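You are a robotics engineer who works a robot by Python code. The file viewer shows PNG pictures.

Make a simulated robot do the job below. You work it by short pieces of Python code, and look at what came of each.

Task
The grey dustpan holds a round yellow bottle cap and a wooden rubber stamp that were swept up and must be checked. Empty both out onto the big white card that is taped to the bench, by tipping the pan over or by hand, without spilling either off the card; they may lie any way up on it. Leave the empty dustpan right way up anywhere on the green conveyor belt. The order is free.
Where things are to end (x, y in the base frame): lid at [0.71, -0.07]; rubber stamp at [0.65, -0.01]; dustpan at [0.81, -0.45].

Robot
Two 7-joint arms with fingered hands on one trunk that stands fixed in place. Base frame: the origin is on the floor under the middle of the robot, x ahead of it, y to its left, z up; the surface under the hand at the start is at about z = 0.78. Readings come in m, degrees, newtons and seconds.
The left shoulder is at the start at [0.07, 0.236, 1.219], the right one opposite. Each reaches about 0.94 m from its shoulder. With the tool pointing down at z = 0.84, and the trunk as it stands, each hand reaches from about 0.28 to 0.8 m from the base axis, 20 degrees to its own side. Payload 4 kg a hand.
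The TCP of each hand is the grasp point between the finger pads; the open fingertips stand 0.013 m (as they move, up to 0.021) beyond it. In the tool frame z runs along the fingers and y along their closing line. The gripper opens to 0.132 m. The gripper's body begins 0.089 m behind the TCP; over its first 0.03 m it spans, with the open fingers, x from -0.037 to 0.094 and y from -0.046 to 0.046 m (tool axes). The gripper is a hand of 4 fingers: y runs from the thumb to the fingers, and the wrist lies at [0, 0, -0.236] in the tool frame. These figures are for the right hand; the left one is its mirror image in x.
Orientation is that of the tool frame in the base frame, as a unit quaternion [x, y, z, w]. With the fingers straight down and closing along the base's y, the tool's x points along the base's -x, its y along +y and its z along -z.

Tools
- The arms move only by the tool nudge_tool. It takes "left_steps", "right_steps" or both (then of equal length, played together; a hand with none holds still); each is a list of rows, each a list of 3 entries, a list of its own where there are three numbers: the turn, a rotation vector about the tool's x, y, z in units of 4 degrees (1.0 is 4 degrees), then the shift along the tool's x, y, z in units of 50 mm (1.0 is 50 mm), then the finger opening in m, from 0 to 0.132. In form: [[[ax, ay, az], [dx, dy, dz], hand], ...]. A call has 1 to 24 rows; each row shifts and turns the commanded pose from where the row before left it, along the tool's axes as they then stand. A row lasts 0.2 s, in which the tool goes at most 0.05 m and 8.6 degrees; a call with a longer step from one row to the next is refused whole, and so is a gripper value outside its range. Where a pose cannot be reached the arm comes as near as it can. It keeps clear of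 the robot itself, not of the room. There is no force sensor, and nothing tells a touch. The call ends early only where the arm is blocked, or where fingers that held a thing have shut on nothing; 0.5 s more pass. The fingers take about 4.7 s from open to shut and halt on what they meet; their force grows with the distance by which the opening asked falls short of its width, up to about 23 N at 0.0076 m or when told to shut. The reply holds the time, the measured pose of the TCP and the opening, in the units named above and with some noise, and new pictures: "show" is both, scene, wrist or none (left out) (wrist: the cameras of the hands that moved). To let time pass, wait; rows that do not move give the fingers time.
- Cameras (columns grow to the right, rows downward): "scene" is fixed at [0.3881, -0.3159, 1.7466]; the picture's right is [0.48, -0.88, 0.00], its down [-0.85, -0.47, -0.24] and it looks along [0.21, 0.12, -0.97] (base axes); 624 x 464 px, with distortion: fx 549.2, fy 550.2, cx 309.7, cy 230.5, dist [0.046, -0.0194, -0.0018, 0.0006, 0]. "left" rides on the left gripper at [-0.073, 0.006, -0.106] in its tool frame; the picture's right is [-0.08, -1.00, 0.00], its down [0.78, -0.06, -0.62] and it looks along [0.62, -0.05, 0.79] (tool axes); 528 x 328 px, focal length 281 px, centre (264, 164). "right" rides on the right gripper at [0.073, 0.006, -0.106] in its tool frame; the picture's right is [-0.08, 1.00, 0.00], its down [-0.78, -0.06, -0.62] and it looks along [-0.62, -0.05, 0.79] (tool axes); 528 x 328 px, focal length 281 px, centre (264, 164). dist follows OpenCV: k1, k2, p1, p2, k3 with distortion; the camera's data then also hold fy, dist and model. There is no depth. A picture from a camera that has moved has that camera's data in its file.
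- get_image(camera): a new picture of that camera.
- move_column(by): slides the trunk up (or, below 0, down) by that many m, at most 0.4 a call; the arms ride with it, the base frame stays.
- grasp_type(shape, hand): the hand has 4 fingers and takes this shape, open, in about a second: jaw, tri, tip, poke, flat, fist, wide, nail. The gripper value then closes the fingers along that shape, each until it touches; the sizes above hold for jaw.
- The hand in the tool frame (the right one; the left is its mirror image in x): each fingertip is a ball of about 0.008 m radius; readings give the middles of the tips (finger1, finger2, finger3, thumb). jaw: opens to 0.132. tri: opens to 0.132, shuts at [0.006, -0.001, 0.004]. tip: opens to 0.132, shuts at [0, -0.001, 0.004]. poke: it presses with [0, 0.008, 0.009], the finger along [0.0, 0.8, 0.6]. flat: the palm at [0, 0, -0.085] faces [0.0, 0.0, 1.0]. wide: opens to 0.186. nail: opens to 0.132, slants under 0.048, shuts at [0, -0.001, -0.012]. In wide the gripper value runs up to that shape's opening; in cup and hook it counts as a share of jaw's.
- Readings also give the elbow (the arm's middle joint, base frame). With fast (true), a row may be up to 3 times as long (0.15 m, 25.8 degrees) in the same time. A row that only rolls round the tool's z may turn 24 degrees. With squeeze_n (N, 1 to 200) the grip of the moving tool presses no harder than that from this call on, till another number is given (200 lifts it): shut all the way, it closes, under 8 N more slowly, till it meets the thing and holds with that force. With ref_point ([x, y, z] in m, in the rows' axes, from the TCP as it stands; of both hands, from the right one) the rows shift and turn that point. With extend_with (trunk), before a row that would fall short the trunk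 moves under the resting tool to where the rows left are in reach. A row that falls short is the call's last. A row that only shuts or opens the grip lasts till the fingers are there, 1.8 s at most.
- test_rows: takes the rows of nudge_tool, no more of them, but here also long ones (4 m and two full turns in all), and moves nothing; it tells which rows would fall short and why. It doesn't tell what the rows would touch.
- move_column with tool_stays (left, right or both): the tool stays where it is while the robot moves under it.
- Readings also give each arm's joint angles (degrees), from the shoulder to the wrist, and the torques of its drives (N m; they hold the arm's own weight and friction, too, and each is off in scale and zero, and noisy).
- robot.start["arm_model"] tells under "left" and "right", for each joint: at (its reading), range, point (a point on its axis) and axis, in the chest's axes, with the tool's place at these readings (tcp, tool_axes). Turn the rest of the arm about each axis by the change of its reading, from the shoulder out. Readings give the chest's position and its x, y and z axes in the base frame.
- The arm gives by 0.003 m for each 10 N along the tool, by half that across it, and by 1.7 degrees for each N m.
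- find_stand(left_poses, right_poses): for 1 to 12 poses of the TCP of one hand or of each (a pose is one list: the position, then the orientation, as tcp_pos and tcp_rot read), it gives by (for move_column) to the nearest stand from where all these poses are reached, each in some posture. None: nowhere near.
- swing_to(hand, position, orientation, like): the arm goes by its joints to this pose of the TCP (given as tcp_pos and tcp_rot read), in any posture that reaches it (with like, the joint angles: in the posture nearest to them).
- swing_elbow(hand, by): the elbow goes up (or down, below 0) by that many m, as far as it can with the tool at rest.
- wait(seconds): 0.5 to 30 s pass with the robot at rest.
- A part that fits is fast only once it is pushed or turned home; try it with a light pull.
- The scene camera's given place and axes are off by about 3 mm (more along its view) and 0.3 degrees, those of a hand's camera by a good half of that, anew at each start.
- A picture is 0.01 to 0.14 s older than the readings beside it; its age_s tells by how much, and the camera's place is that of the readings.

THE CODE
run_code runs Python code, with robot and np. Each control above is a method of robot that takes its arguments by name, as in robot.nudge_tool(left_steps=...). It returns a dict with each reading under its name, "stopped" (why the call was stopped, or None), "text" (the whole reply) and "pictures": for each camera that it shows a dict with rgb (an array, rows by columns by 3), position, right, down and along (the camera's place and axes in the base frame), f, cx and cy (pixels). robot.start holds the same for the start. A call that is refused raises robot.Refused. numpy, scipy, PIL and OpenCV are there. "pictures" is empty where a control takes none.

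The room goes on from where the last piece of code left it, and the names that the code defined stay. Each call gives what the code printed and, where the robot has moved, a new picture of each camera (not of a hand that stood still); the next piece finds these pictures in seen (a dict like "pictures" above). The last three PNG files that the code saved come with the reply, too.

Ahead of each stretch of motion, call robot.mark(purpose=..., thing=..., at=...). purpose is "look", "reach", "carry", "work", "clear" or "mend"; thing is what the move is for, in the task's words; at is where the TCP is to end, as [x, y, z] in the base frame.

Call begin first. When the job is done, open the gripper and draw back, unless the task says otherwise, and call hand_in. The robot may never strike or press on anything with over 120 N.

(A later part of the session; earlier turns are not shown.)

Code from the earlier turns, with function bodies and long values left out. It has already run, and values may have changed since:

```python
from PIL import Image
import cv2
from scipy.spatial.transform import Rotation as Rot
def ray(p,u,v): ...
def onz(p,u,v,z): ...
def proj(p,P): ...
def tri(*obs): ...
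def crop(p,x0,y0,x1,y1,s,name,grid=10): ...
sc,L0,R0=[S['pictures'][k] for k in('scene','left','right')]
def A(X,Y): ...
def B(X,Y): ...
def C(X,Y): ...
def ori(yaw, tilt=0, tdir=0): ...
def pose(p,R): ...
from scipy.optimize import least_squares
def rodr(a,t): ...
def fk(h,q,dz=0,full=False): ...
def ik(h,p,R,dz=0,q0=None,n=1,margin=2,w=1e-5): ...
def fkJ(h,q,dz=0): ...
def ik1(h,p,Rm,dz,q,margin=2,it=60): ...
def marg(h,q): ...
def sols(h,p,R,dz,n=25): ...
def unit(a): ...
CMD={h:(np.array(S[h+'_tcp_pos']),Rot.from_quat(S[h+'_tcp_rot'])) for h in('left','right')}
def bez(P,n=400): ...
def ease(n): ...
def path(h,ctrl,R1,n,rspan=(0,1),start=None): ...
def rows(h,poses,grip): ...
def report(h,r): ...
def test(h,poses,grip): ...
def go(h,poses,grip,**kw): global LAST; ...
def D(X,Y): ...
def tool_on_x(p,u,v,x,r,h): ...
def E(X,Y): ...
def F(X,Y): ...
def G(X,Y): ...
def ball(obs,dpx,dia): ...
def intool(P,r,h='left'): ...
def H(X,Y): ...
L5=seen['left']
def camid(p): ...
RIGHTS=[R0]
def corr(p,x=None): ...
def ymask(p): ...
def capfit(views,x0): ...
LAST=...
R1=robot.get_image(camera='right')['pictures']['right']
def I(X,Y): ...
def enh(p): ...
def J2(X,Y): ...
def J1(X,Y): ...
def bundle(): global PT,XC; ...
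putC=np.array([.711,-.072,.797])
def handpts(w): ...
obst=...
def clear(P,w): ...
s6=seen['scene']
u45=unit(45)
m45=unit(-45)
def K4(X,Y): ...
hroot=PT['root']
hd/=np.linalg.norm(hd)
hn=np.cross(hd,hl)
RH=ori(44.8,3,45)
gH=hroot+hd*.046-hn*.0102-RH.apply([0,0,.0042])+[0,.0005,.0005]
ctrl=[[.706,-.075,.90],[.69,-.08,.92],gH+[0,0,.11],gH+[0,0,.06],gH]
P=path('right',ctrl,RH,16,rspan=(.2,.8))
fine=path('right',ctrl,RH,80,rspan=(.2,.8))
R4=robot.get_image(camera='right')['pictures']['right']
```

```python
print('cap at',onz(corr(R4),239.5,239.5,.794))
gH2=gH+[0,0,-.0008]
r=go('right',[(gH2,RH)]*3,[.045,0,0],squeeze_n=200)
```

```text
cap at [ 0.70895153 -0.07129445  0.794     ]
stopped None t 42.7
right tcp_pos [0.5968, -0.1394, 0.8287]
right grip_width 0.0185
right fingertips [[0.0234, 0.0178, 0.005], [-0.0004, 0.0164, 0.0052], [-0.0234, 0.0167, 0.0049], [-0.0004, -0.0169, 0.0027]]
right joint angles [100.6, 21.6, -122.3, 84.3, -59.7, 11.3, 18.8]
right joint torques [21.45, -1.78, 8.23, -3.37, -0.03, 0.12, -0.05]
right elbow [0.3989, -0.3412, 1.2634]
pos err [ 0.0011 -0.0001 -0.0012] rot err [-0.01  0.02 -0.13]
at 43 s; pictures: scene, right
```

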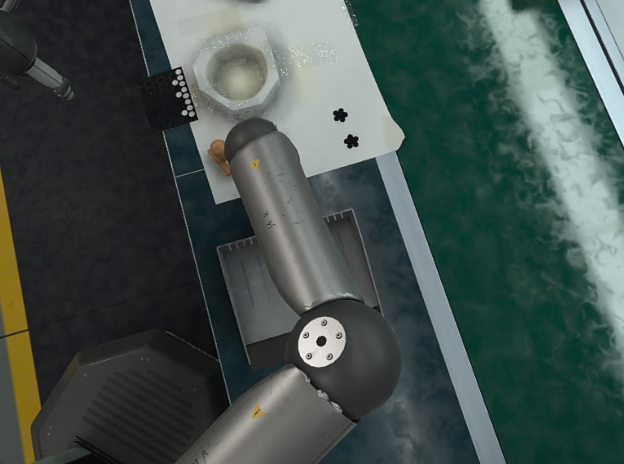

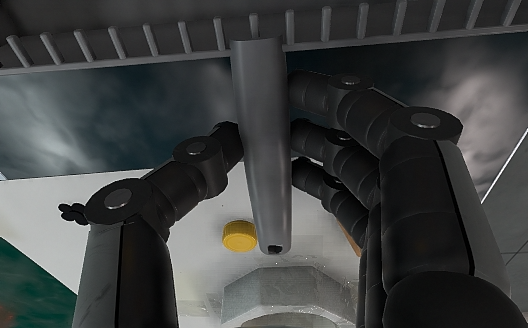

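```python
R5=seen['right'];RIGHTS.append(R5);h5=LAST
gEnd=np.array([.685,-.48,.83])
robot.mark(purpose='carry',thing='dustpan',at=gEnd.tolist())
P=path('right',[gH2+[0,0,.05]],ori(44.8,1,225),6)
r=go('right',P,0)
```

```text
stopped None t 45.0
right tcp_pos [0.5956, -0.1389, 0.8811]
right grip_width 0.0183
right fingertips [[0.0234, 0.0178, 0.005], [-0.0004, 0.0164, 0.0052], [-0.0228, 0.0166, 0.0048], [-0.0004, -0.0169, 0.0027]]
right joint angles [105.4, 19.2, -120.9, 82.3, -67.1, 17.9, 17.8]
right joint torques [23.36, -0.79, 8.12, -3.1, -0.3, 0.07, -0.01]
right elbow [0.3984, -0.3219, 1.293]
pos err [-0.0001  0.0004  0.0012] rot err [ 0.15  0.05 -0.13]
at 45 s; pictures: scene, right
```

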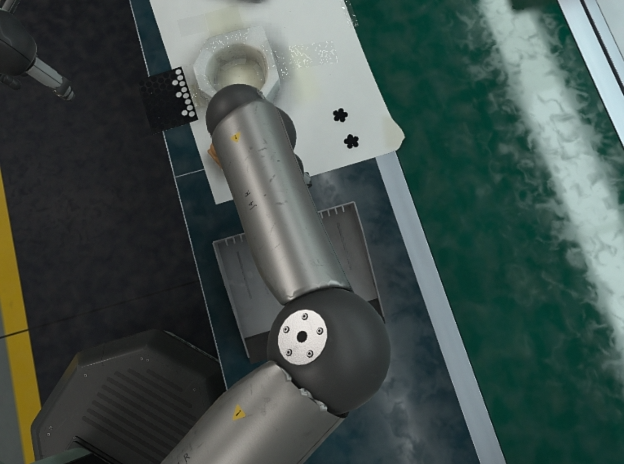

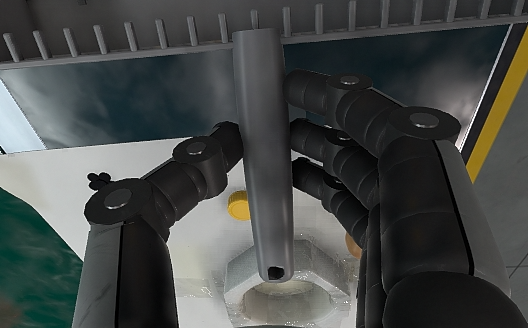

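```python
R6=robot.get_image(camera='right')['pictures']['right'];RIGHTS.append(R6);s7=robot.get_image(camera='scene')['pictures']['scene'];L6=robot.get_image(camera='left')['pictures']['left'];h6=LAST
crop(R6,200,0,340,290,4,'a.png');crop(s7,200,180,410,380,5,'b.png')
a=np.hstack([L5['rgb'][60:220,440:528],L6['rgb'][60:220,440:528]]);Image.fromarray(a).resize((176*6,160*6),Image.BICUBIC).save('c.png')
```

```text
at 45 s; pictures: a.png, b.png, c.png
```

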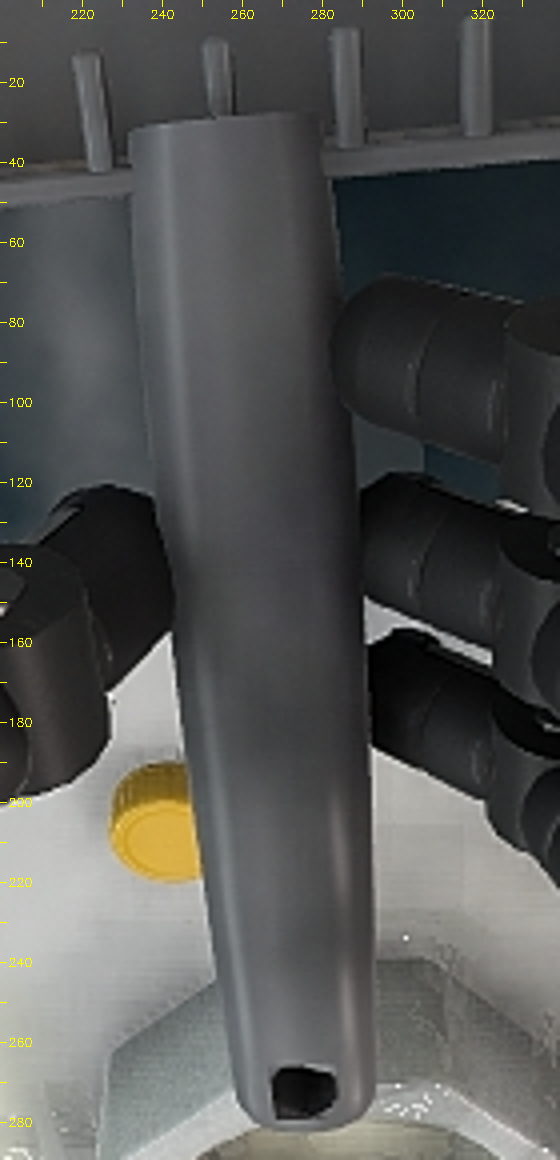

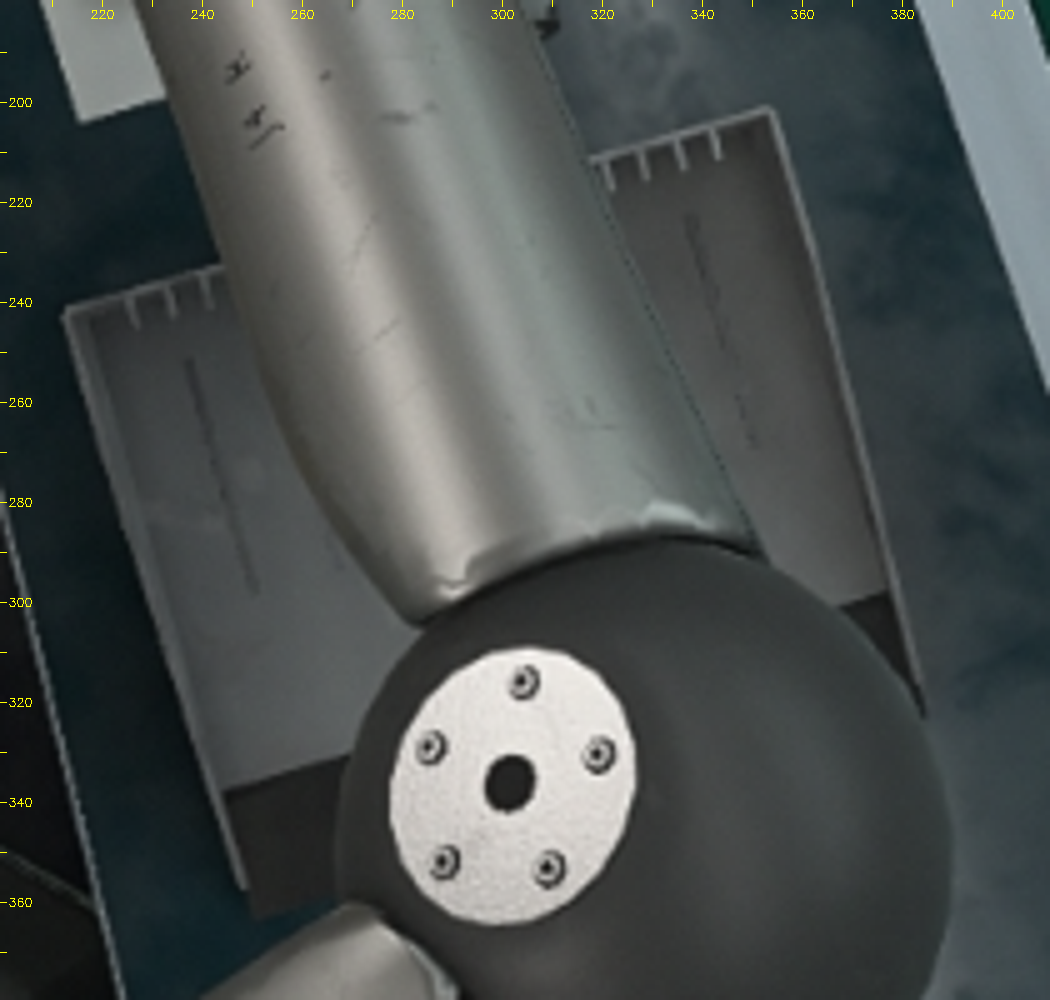

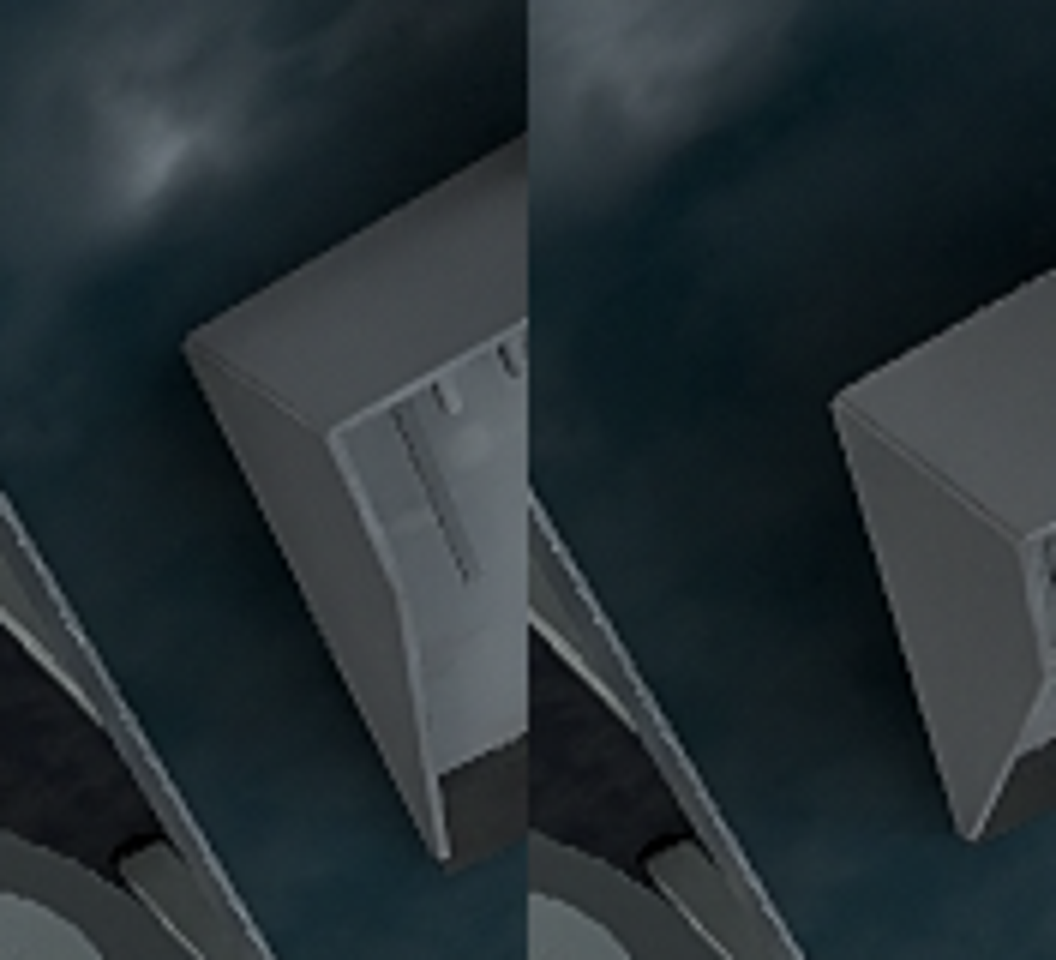

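```python
def M7(X,Y): return (s7,200+X/5-.5,180+Y/5-.5)
def N6(X,Y): return (R6,200+X/4-.5,Y/4-.5)
def O6(X,Y): return (L6,440+(X-528)/6-.5,60+Y/6-.5)
def panfit(obs,x0=np.zeros(6)):
    def T(x,P): return Rot.from_rotvec(x[3:]).apply(P-gH2)+gH2+x[:3]
    o=least_squares(lambda x:np.concatenate([proj(corr(p),T(x,PT[n]))-[u,v] for n,(p,u,v) in obs]),x0,loss='soft_l1')
    print('shift',o.x[:3].round(4),'rot',np.degrees(o.x[3:]).round(1),'res',o.fun.std().round(2))
    out={n:T(o.x,PT[n]).round(4) for n in('lipL','lipR','backLb','backLt','backRt','root','hole')};print(out);return o.x,out
x,_=panfit([('backLt',M7(66,316)),('backRt',M7(771,109)),('rubL',M7(225,792)),('rubR',M7(886,591)),('wtL',M7(243,888)),('lipL',M7(255,921)),('root',N6(226,116)),('hole',N6(304,1092)),('backLb',O6(834,402)),('backLt',O6(1023,541)),('wtL',O6(972,838))])
print([ (proj(corr(L5),PT[n])-[440,60]+.5)*6 for n in('backLb','backLt','wtL')])
# plane sweep on the belt's and the bench's texture
def ortho(p,z,a0,a1,m0,m1,st=.002):
    p=corr(p);aa,mm=np.meshgrid(np.arange(a0,a1,st),np.arange(m0,m1,st));W=aa[...,None]*u45+mm[...,None]*m45+[0,0,z]-p['position']
    x,y=W@p['right']/(W@p['along']),W@p['down']/(W@p['along'])
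    if 'dist' in p:
        k1,k2,p1,p2,k3=p['dist'];r=x*x+y*y;s=1+k1*r+k2*r*r;x,y=x*s+2*p1*x*y+p2*(r+2*x*x),y*s+p1*(r+2*y*y)+2*p2*x*y
    return cv2.remap(p['rgb'].astype('float32'),(p['cx']+p['f']*x).astype('float32'),(p['cy']+p.get('fy',p['f'])*y).astype('float32'),cv2.INTER_LINEAR)
def bp(a): a=a[...,1]-a[...,0];return cv2.GaussianBlur(a,(0,0),1.2)-cv2.GaussianBlur(a,(0,0),5)
for z in np.arange(.75,.805,.005):
    print(round(z,3),[round(np.corrcoef(bp(ortho(pa,z,*bx)).ravel(),bp(ortho(pb,z,*bx)).ravel())[0,1],3) for pa,pb,bx in[(s7,R0,(.05,.3,.77,.82)),(s7,R1,(.05,.25,.77,.83)),(R0,R1,(.05,.25,.77,.82))]])
crop(R1,30,0,230,220,5,'a.png');crop(R0,250,60,410,230,6,'b.png')
```

```text
shift [-0.0011  0.0001  0.0487] rot [ 8.3 -8.   0.4] res 0.66
{'lipL': array([ 0.3392, -0.2257,  0.7798]), 'lipR': array([ 0.5104, -0.3946,  0.7794]), 'backLb': array([ 0.4878, -0.0762,  0.8233]), 'backLt': array([ 0.48  , -0.0837,  0.869 ]), 'backRt': array([ 0.6504, -0.2541,  0.87  ]), 'root': array([ 0.5623, -0.1724,  0.872 ]), 'hole': array([ 0.6423, -0.0919,  0.9045])}
[array([192.93392211, 338.51909349]), array([336.43391863, 437.99451118]), array([451.8357146 , 861.18172487])]
0.75 [np.float64(0.496), np.float64(-0.014), np.float64(-0.079)]
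0.755 [np.float64(0.562), np.float64(0.042), np.float64(0.031)]
0.76 [np.float64(0.643), np.float64(0.086), np.float64(0.07)]
0.765 [np.float64(0.741), np.float64(0.095), np.float64(0.067)]
0.77 [np.float64(0.831), np.float64(0.082), np.float64(0.059)]
0.775 [np.float64(0.898), np.float64(0.089), np.float64(0.093)]
0.78 [np.float64(0.932), np.float64(0.09), np.float64(0.107)]
0.785 [np.float64(0.929), np.float64(0.075), np.float64(0.108)]
0.79 [np.float64(0.893), np.float64(0.062), np.float64(0.112)]
0.795 [np.float64(0.83), np.float64(0.069), np.float64(0.097)]
0.8 [np.float64(0.747), np.float64(0.1), np.float64(0.107)]
0.805 [np.float64(0.635), np.float64(0.117), np.float64(0.155)]
at 45 s; pictures: a.png, b.png
```

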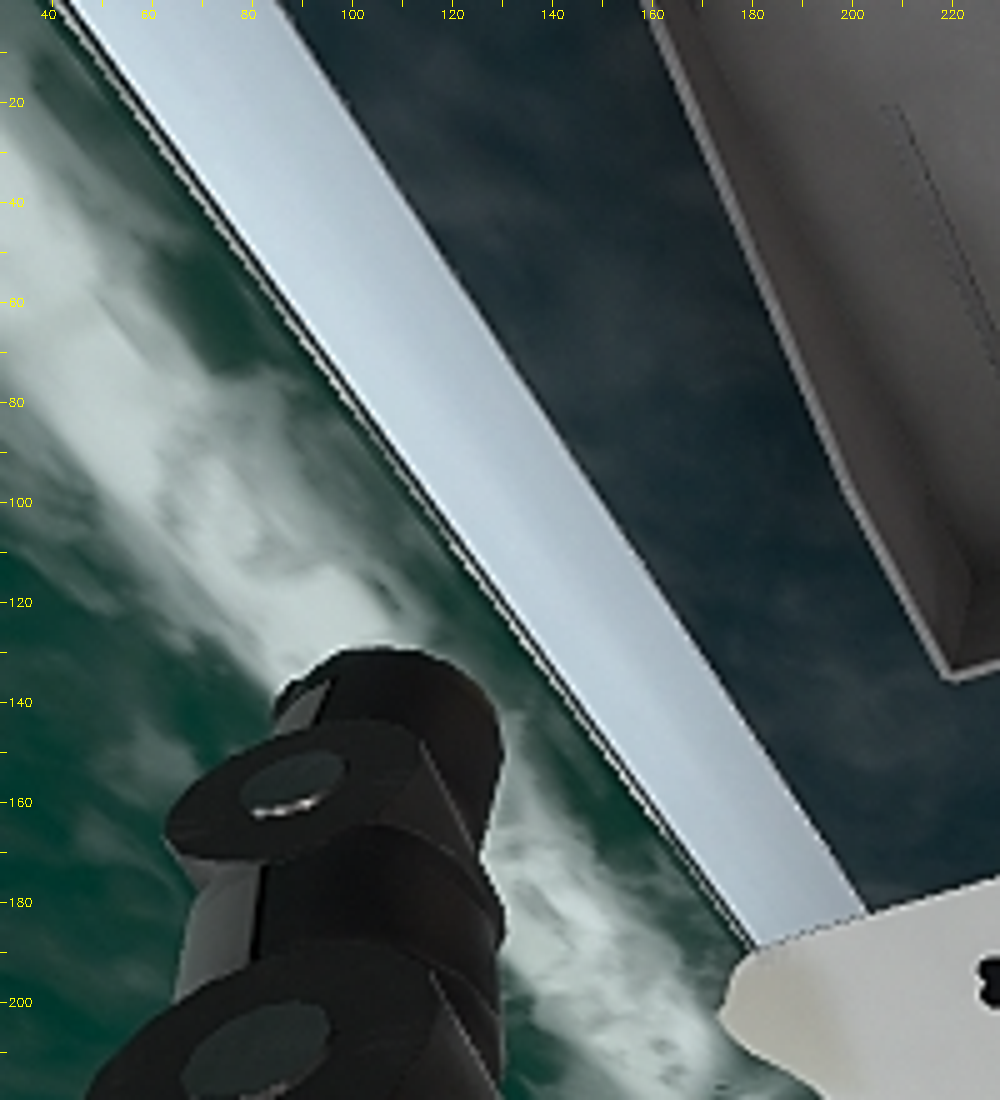

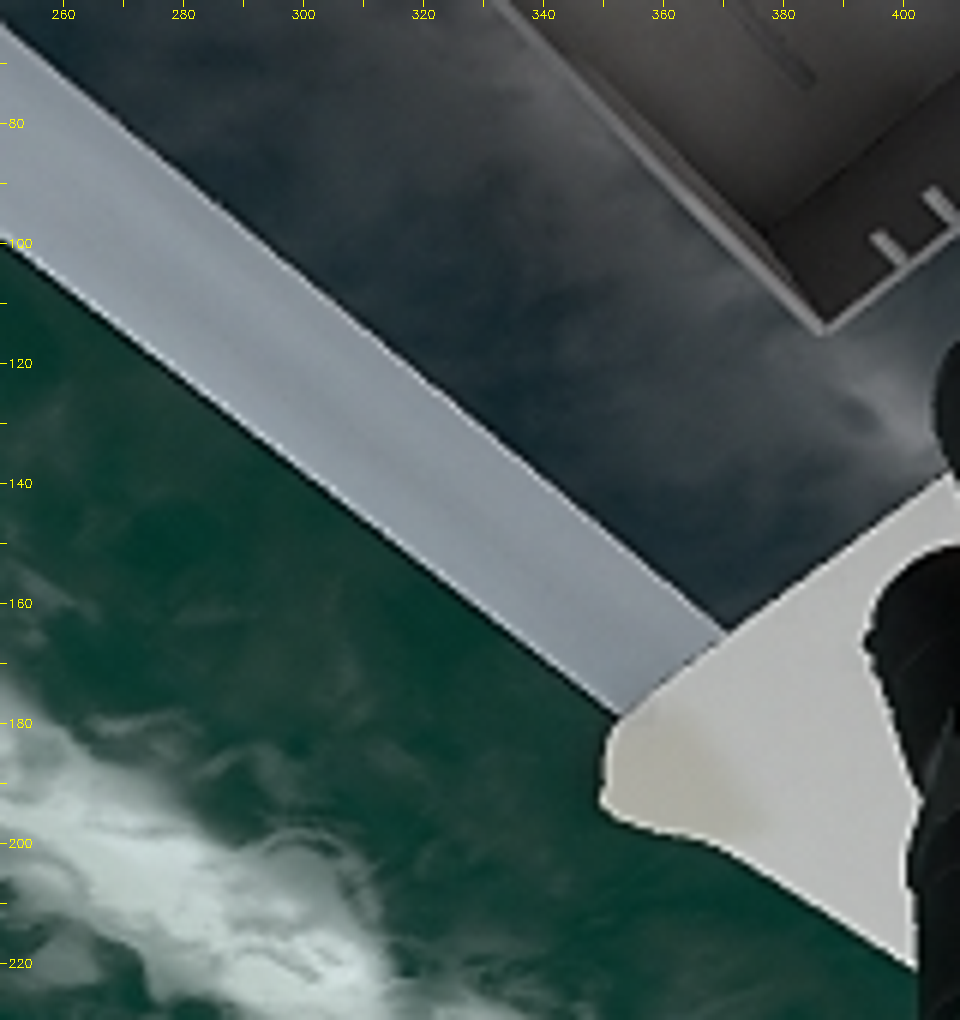

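```python
pnow,Rnow=CMD['right'];loc={n:Rnow.inv().apply(v-pnow) for n,v in _.items()}
gTop=np.array([.687,-.479,pnow[2]]);REnd=ori(180,2,0)
ctrl=[[.58,-.27,pnow[2]],[.60,-.44,pnow[2]],gTop]
PP=path('right',ctrl,REnd,32)
img=np.array(Image.fromarray(s6['rgb']).resize((1248,928),Image.BICUBIC));sC=corr(s6)
for p,R in [CMD['right']]+PP[3::4]:
    q=np.array([proj(sC,p+R.apply(loc[n]))*2 for n in('lipL','lipR','backRt','root','hole','root','backLt')]).astype('int32');cv2.polylines(img,[q],True,(255,255,0),1);cv2.line(img,tuple(map(int,q[0])),tuple(map(int,q[1])),(255,0,0),2)
cv2.circle(img,tuple(map(int,proj(sC,[.81,-.45,.78])*2)),5,(0,255,255),-1)
Image.fromarray(img).save('a.png')
test('right',PP[1::2]+[(gTop-[0,0,.025],REnd),(gTop-[0,0,.05],REnd)],0)
```

```text
every row is in reach
right fingertips at the last pose, as now bent (base frame): [[0.71, -0.497, 0.826], [0.687, -0.497, 0.825], [0.664, -0.497, 0.825], [0.687, -0.463, 0.827]]
at 45 s; pictures: scene, a.png
```

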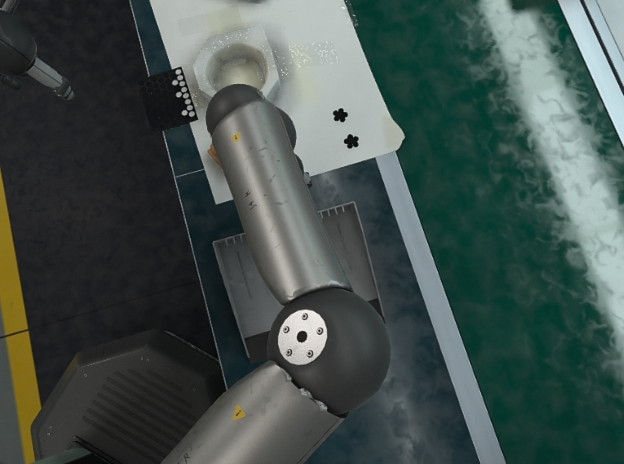

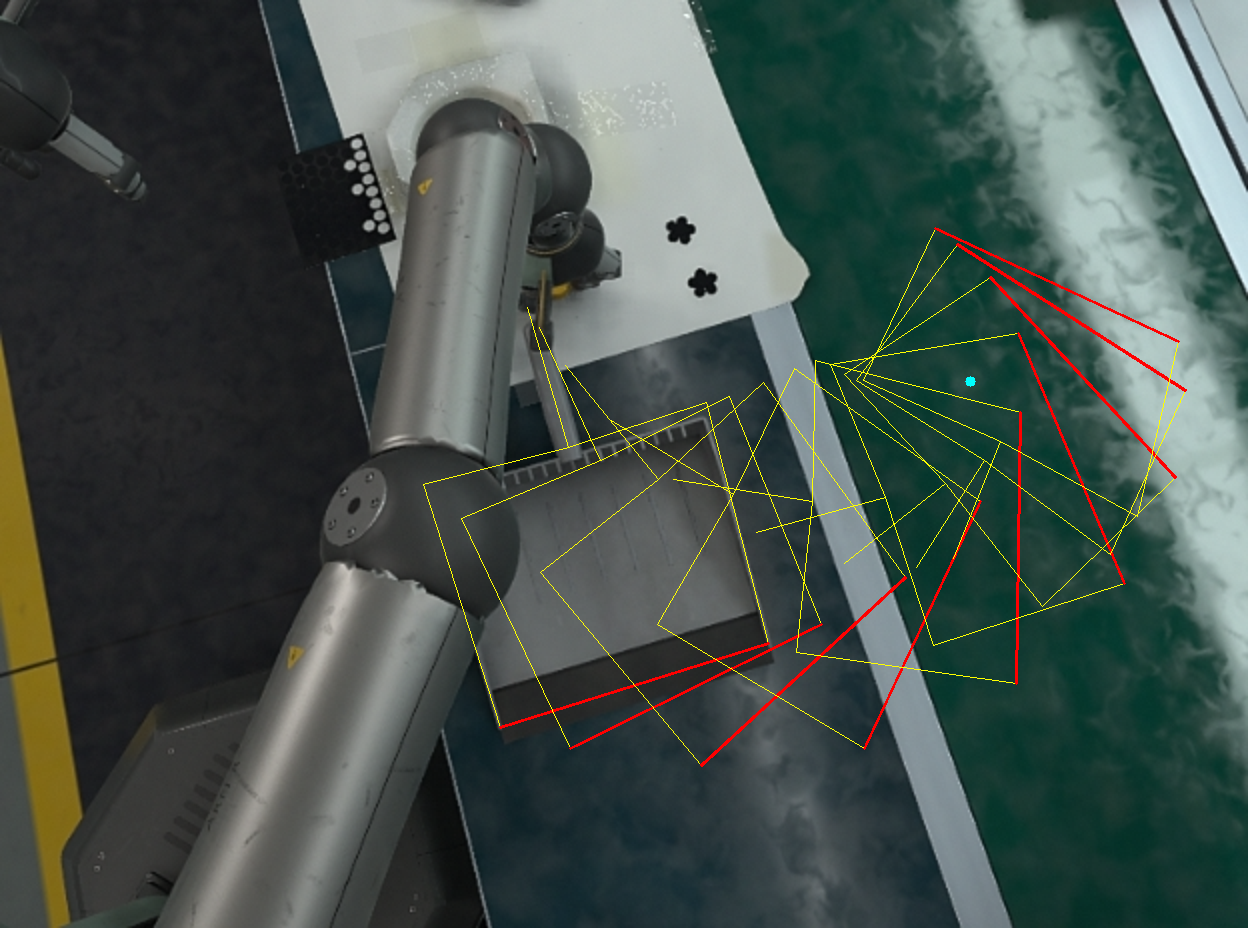

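```python
p0,Rs=CMD['right'];Cv=bez([p0,*ctrl]);sv=np.r_[0,np.cumsum(np.linalg.norm(np.diff(Cv,axis=0),axis=1))];sv/=sv[-1]
def slide(e):
    yaw=44.8+135.2*e
    return np.array([np.interp(e,sv,Cv[:,i]) for i in range(3)]),ori(yaw,1+e,yaw+180)
robot.mark(purpose='carry',thing='dustpan',at=[.687,-.479,.83])
r=go('right',[slide(.22*e) for e in ease(9)],0)
```

```text
stopped None t 47.8
right tcp_pos [0.5905, -0.22, 0.8801]
right grip_width 0.0184
right fingertips [[0.0234, 0.0178, 0.005], [-0.0004, 0.0164, 0.0052], [-0.0228, 0.0166, 0.0048], [-0.0004, -0.0169, 0.0027]]
right joint angles [108.5, 28.3, -126.1, 87.1, -64.7, 17.0, -17.2]
right joint torques [21.61, -2.68, 8.18, -4.2, -0.07, -0.06, -0.13]
right elbow [0.3776, -0.3776, 1.3045]
pos err [-0.0003  0.0006  0.0002] rot err [0.   0.08 0.09]
at 48 s; pictures: scene, right
```

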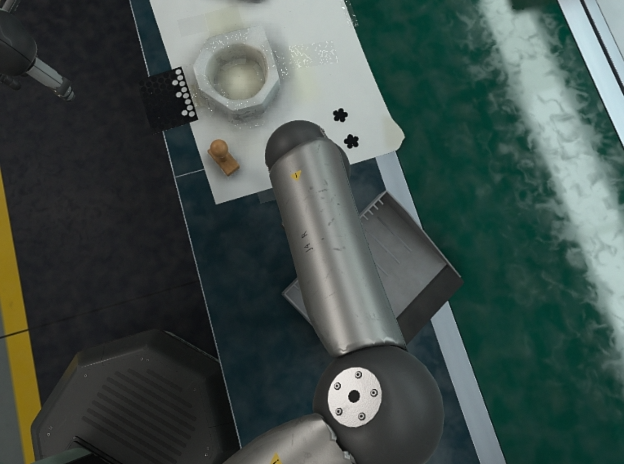

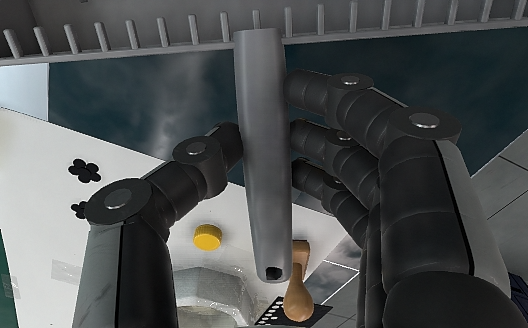

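```python
P=[slide(.22+.78*e) for e in ease(22)]
if test('right',P,0): r=go('right',P,0)
```

```text
every row is in reach
right fingertips at the last pose, as now bent (base frame): [[0.71, -0.497, 0.876], [0.687, -0.497, 0.875], [0.664, -0.497, 0.875], [0.687, -0.463, 0.877]]
stopped None t 53.2
right tcp_pos [0.6871, -0.4797, 0.879]
right grip_width 0.0179
right fingertips [[0.0226, 0.0158, 0.0048], [0.0007, 0.0159, 0.0048], [-0.0228, 0.0169, 0.0039], [0.0, -0.0184, 0.003]]
right joint angles [99.2, 27.9, -144.3, 35.3, -60.1, 43.6, -163.5]
right joint torques [25.31, -2.4, 3.25, -6.85, 0.14, -0.1, -0.03]
right elbow [0.3865, -0.3841, 1.2435]
pos err [ 0.0001 -0.0007 -0.0009] rot err [-0.   -0.06  0.11]
at 53 s; pictures: scene, right
```

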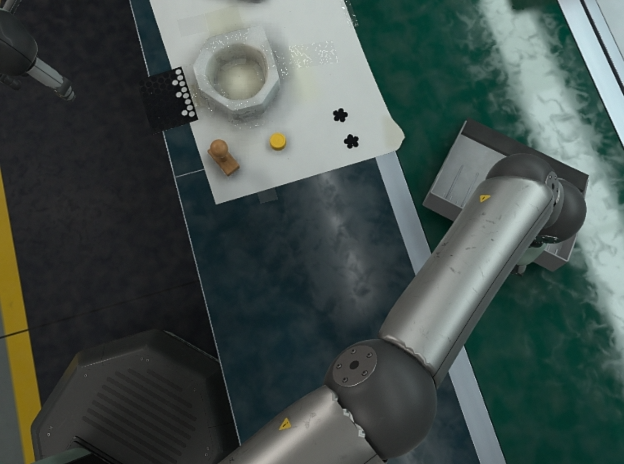

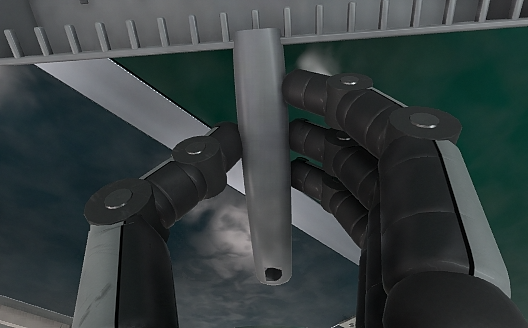

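```python
gEnd=np.array([.687,-.484,.8295])
P=path('right',[gEnd],REnd,7)
if test('right',P,0): r=go('right',P,0)
```

```text
every row is in reach
right fingertips at the last pose, as now bent (base frame): [[0.71, -0.501, 0.825], [0.687, -0.501, 0.824], [0.664, -0.501, 0.825], [0.687, -0.467, 0.826]]
stopped None t 54.9
right tcp_pos [0.6876, -0.4843, 0.8302]
right grip_width 0.0179
right fingertips [[0.023, 0.0148, 0.0036], [0.0007, 0.0159, 0.0048], [-0.0234, 0.0171, 0.0046], [-0.0005, -0.0181, 0.0038]]
right joint angles [92.3, 26.6, -145.1, 29.9, -54.1, 45.4, -161.2]
right joint torques [24.24, -1.76, 2.99, -6.63, 0.46, -0.01, -0.06]
right elbow [0.3893, -0.3766, 1.2072]
pos err [ 0.0006 -0.0003  0.0007] rot err [ 0.23 -0.18  0.12]
at 55 s; pictures: scene, right
```

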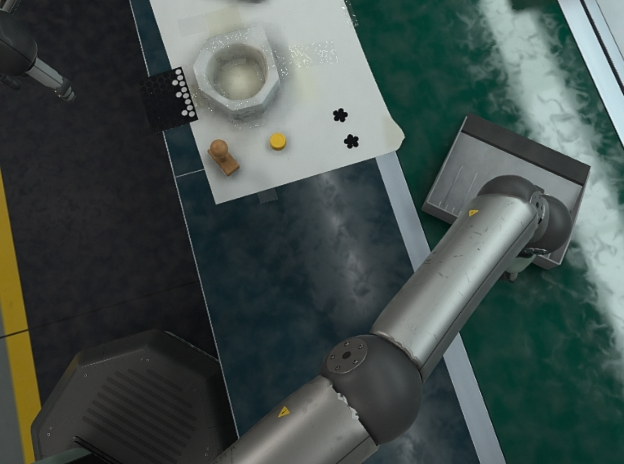

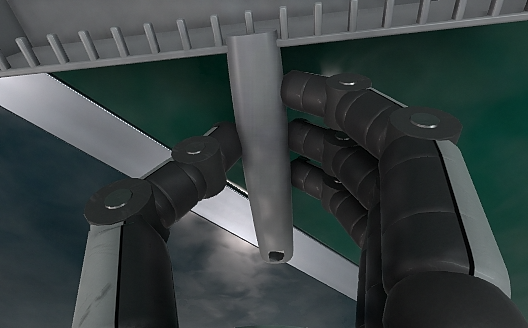

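```python
s8=seen['scene'];R8=seen['right'];RIGHTS.append(R8)
x,o=panfit([('lipR',(s8,467,115.5)),('lipL',(s8,591,166.5)),('backRt',(s8,421.5,208)),('backLt',(s8,561,265)),('root',(R8,251,35)),('hole',(R8,276,256))],np.r_[.09,-.345,0,0,0,np.radians(135)])
print({k:round(v@m45,3) for k,v in o.items()},'centre',np.mean([o[k] for k in('lipL','lipR','backLt','backRt')],0))
```

```text
shift [ 0.0893 -0.346  -0.004 ] rot [-1.00e-01  4.50e+00  1.37e+02] res 2.13
{'lipL': array([ 0.9441, -0.5999,  0.7777]), 'lipR': array([ 0.9354, -0.3599,  0.7646]), 'backLb': array([ 0.729 , -0.6066,  0.7832]), 'backLt': array([ 0.7315, -0.6043,  0.83  ]), 'backRt': array([ 0.7241, -0.3638,  0.8186]), 'root': array([ 0.7319, -0.4834,  0.8275]), 'hole': array([ 0.6144, -0.4866,  0.8394])}
{'lipL': np.float64(1.092), 'lipR': np.float64(0.916), 'backLb': np.float64(0.944), 'backLt': np.float64(0.945), 'backRt': np.float64(0.769), 'root': np.float64(0.859), 'hole': np.float64(0.779)} centre [ 0.833775 -0.481975  0.797725]
at 55 s; pictures: none, as the robot has not moved
```

```python
endR=[.55,-.47,1.0]
P=[CMD['right']]+path('right',[[.687,-.484,.93],[.68,-.484,.98],endR],ori(170,2,0),12,rspan=(.4,1))
g=[.056]*5+[.1]*8
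if test('right',P,g):
    robot.mark(purpose='clear',thing='dustpan',at=endR)
    r=go('right',P,g)
```

```text
every row is in reach
right fingertips at the last pose, as now bent (base frame): [[0.57, -0.49, 0.996], [0.547, -0.487, 0.995], [0.525, -0.484, 0.994], [0.553, -0.453, 0.996]]
stopped None t 59.4
right tcp_pos [0.5502, -0.4714, 1.0004]
right grip_width 0.0991
right fingertips [[0.0232, 0.0581, 0.0047], [-0.0004, 0.0582, 0.0051], [-0.0226, 0.0584, 0.0045], [-0.0003, -0.0598, 0.0043]]
right joint angles [129.5, 55.7, -134.5, 85.0, -79.3, 20.9, -146.6]
right joint torques [15.53, -10.5, 8.28, -3.85, 0.03, 0.02, -0.12]
right elbow [0.2476, -0.5087, 1.3379]
pos err [ 0.0002 -0.0014  0.0004] rot err [ 0.04 -0.19 -0.21]
at 59 s; pictures: scene, right
```

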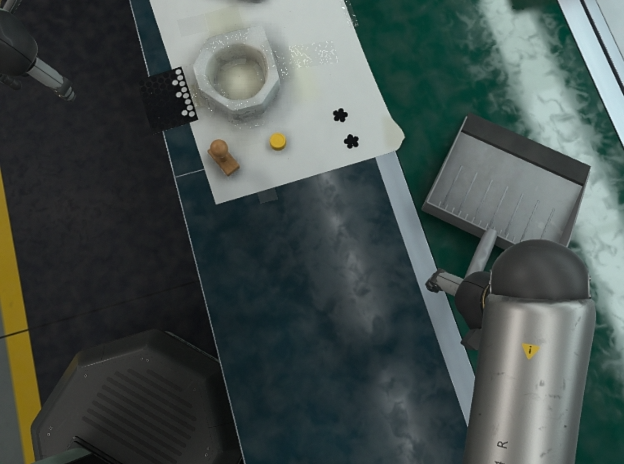

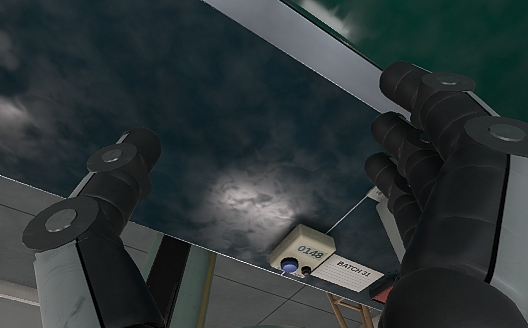

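```python
s9=robot.get_image(camera='scene')['pictures']['scene'];c=corr(s9)
print('cap',onz(c,278,141,.794).round(3),'stamp',onz(c,219,149,.846).round(3))
for n,u,v,z in[('lipR',467,115.5,.781),('lipL',591,166.5,.781),('backR',421.5,208,.829),('root',491,230,.832)]:
    w=onz(c,u,v,z);print(n,w.round(3),round(w@m45,3))
Image.fromarray(np.hstack([sc['rgb'][0:220,130:420],s9['rgb'][0:220,130:420]])).resize((1450,550),Image.BICUBIC).save('a.png')
crop(s9,390,100,610,300,4,'b.png')
```

```text
cap [ 0.71  -0.073  0.794] stamp [ 0.63  -0.004  0.846]
lipR [ 0.928 -0.358  0.781] 0.909
lipL [ 0.942 -0.599  0.781] 1.09
backR [ 0.708 -0.36   0.829] 0.755
root [ 0.728 -0.48   0.832] 0.854
at 59 s; pictures: a.png, b.png
```

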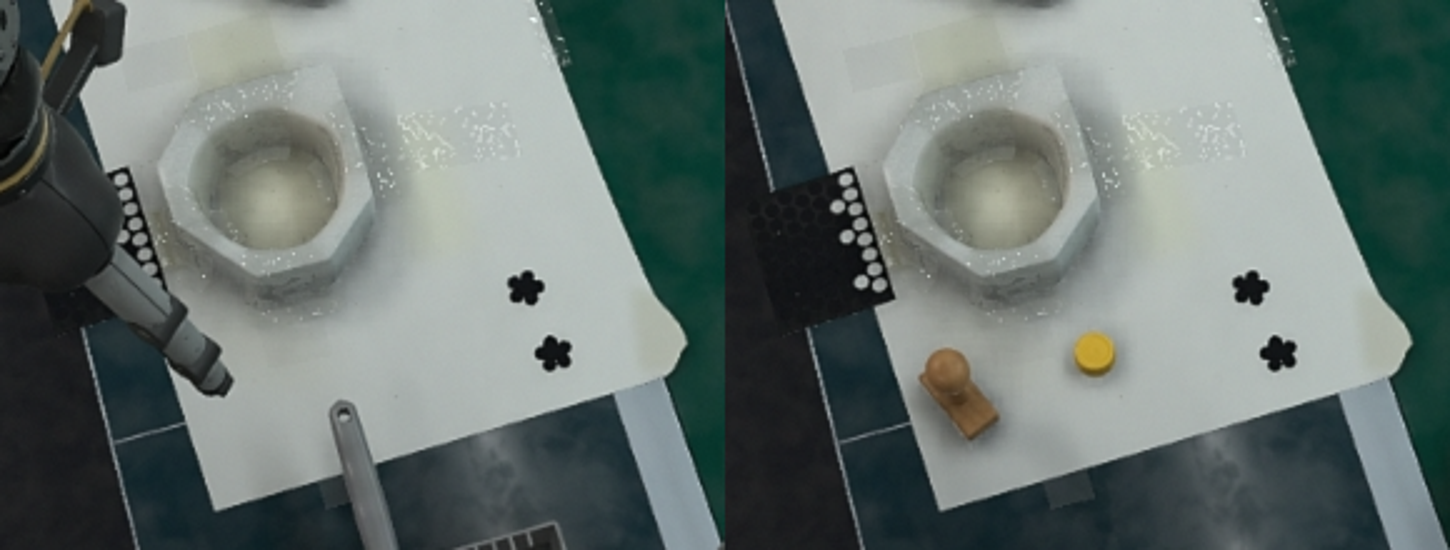

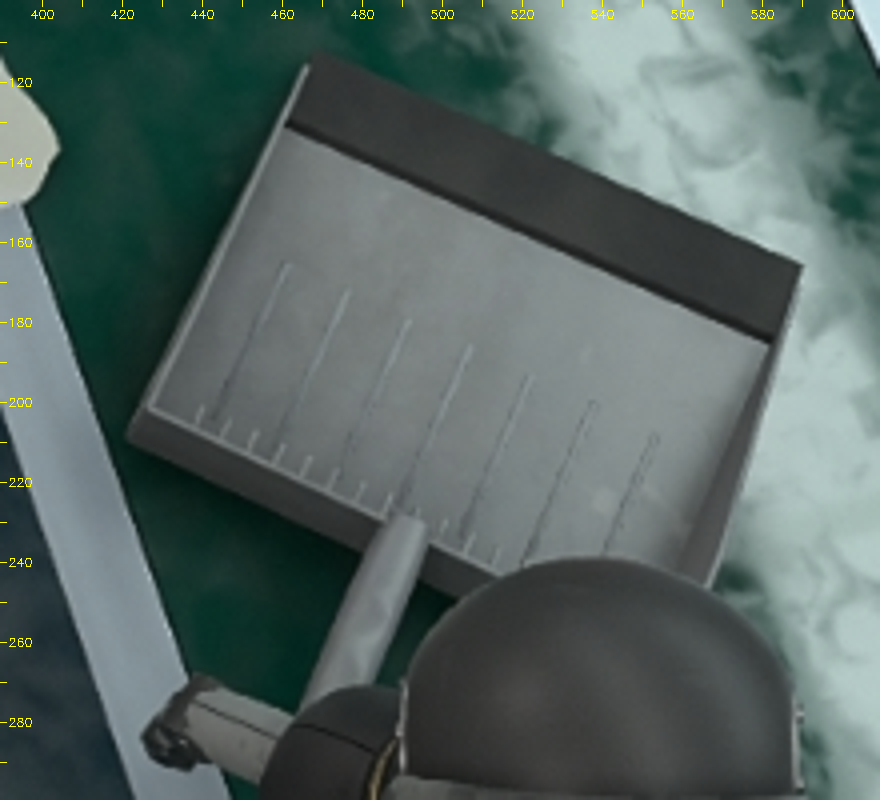

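Request:
hand_in()

```text
Handed in.
```

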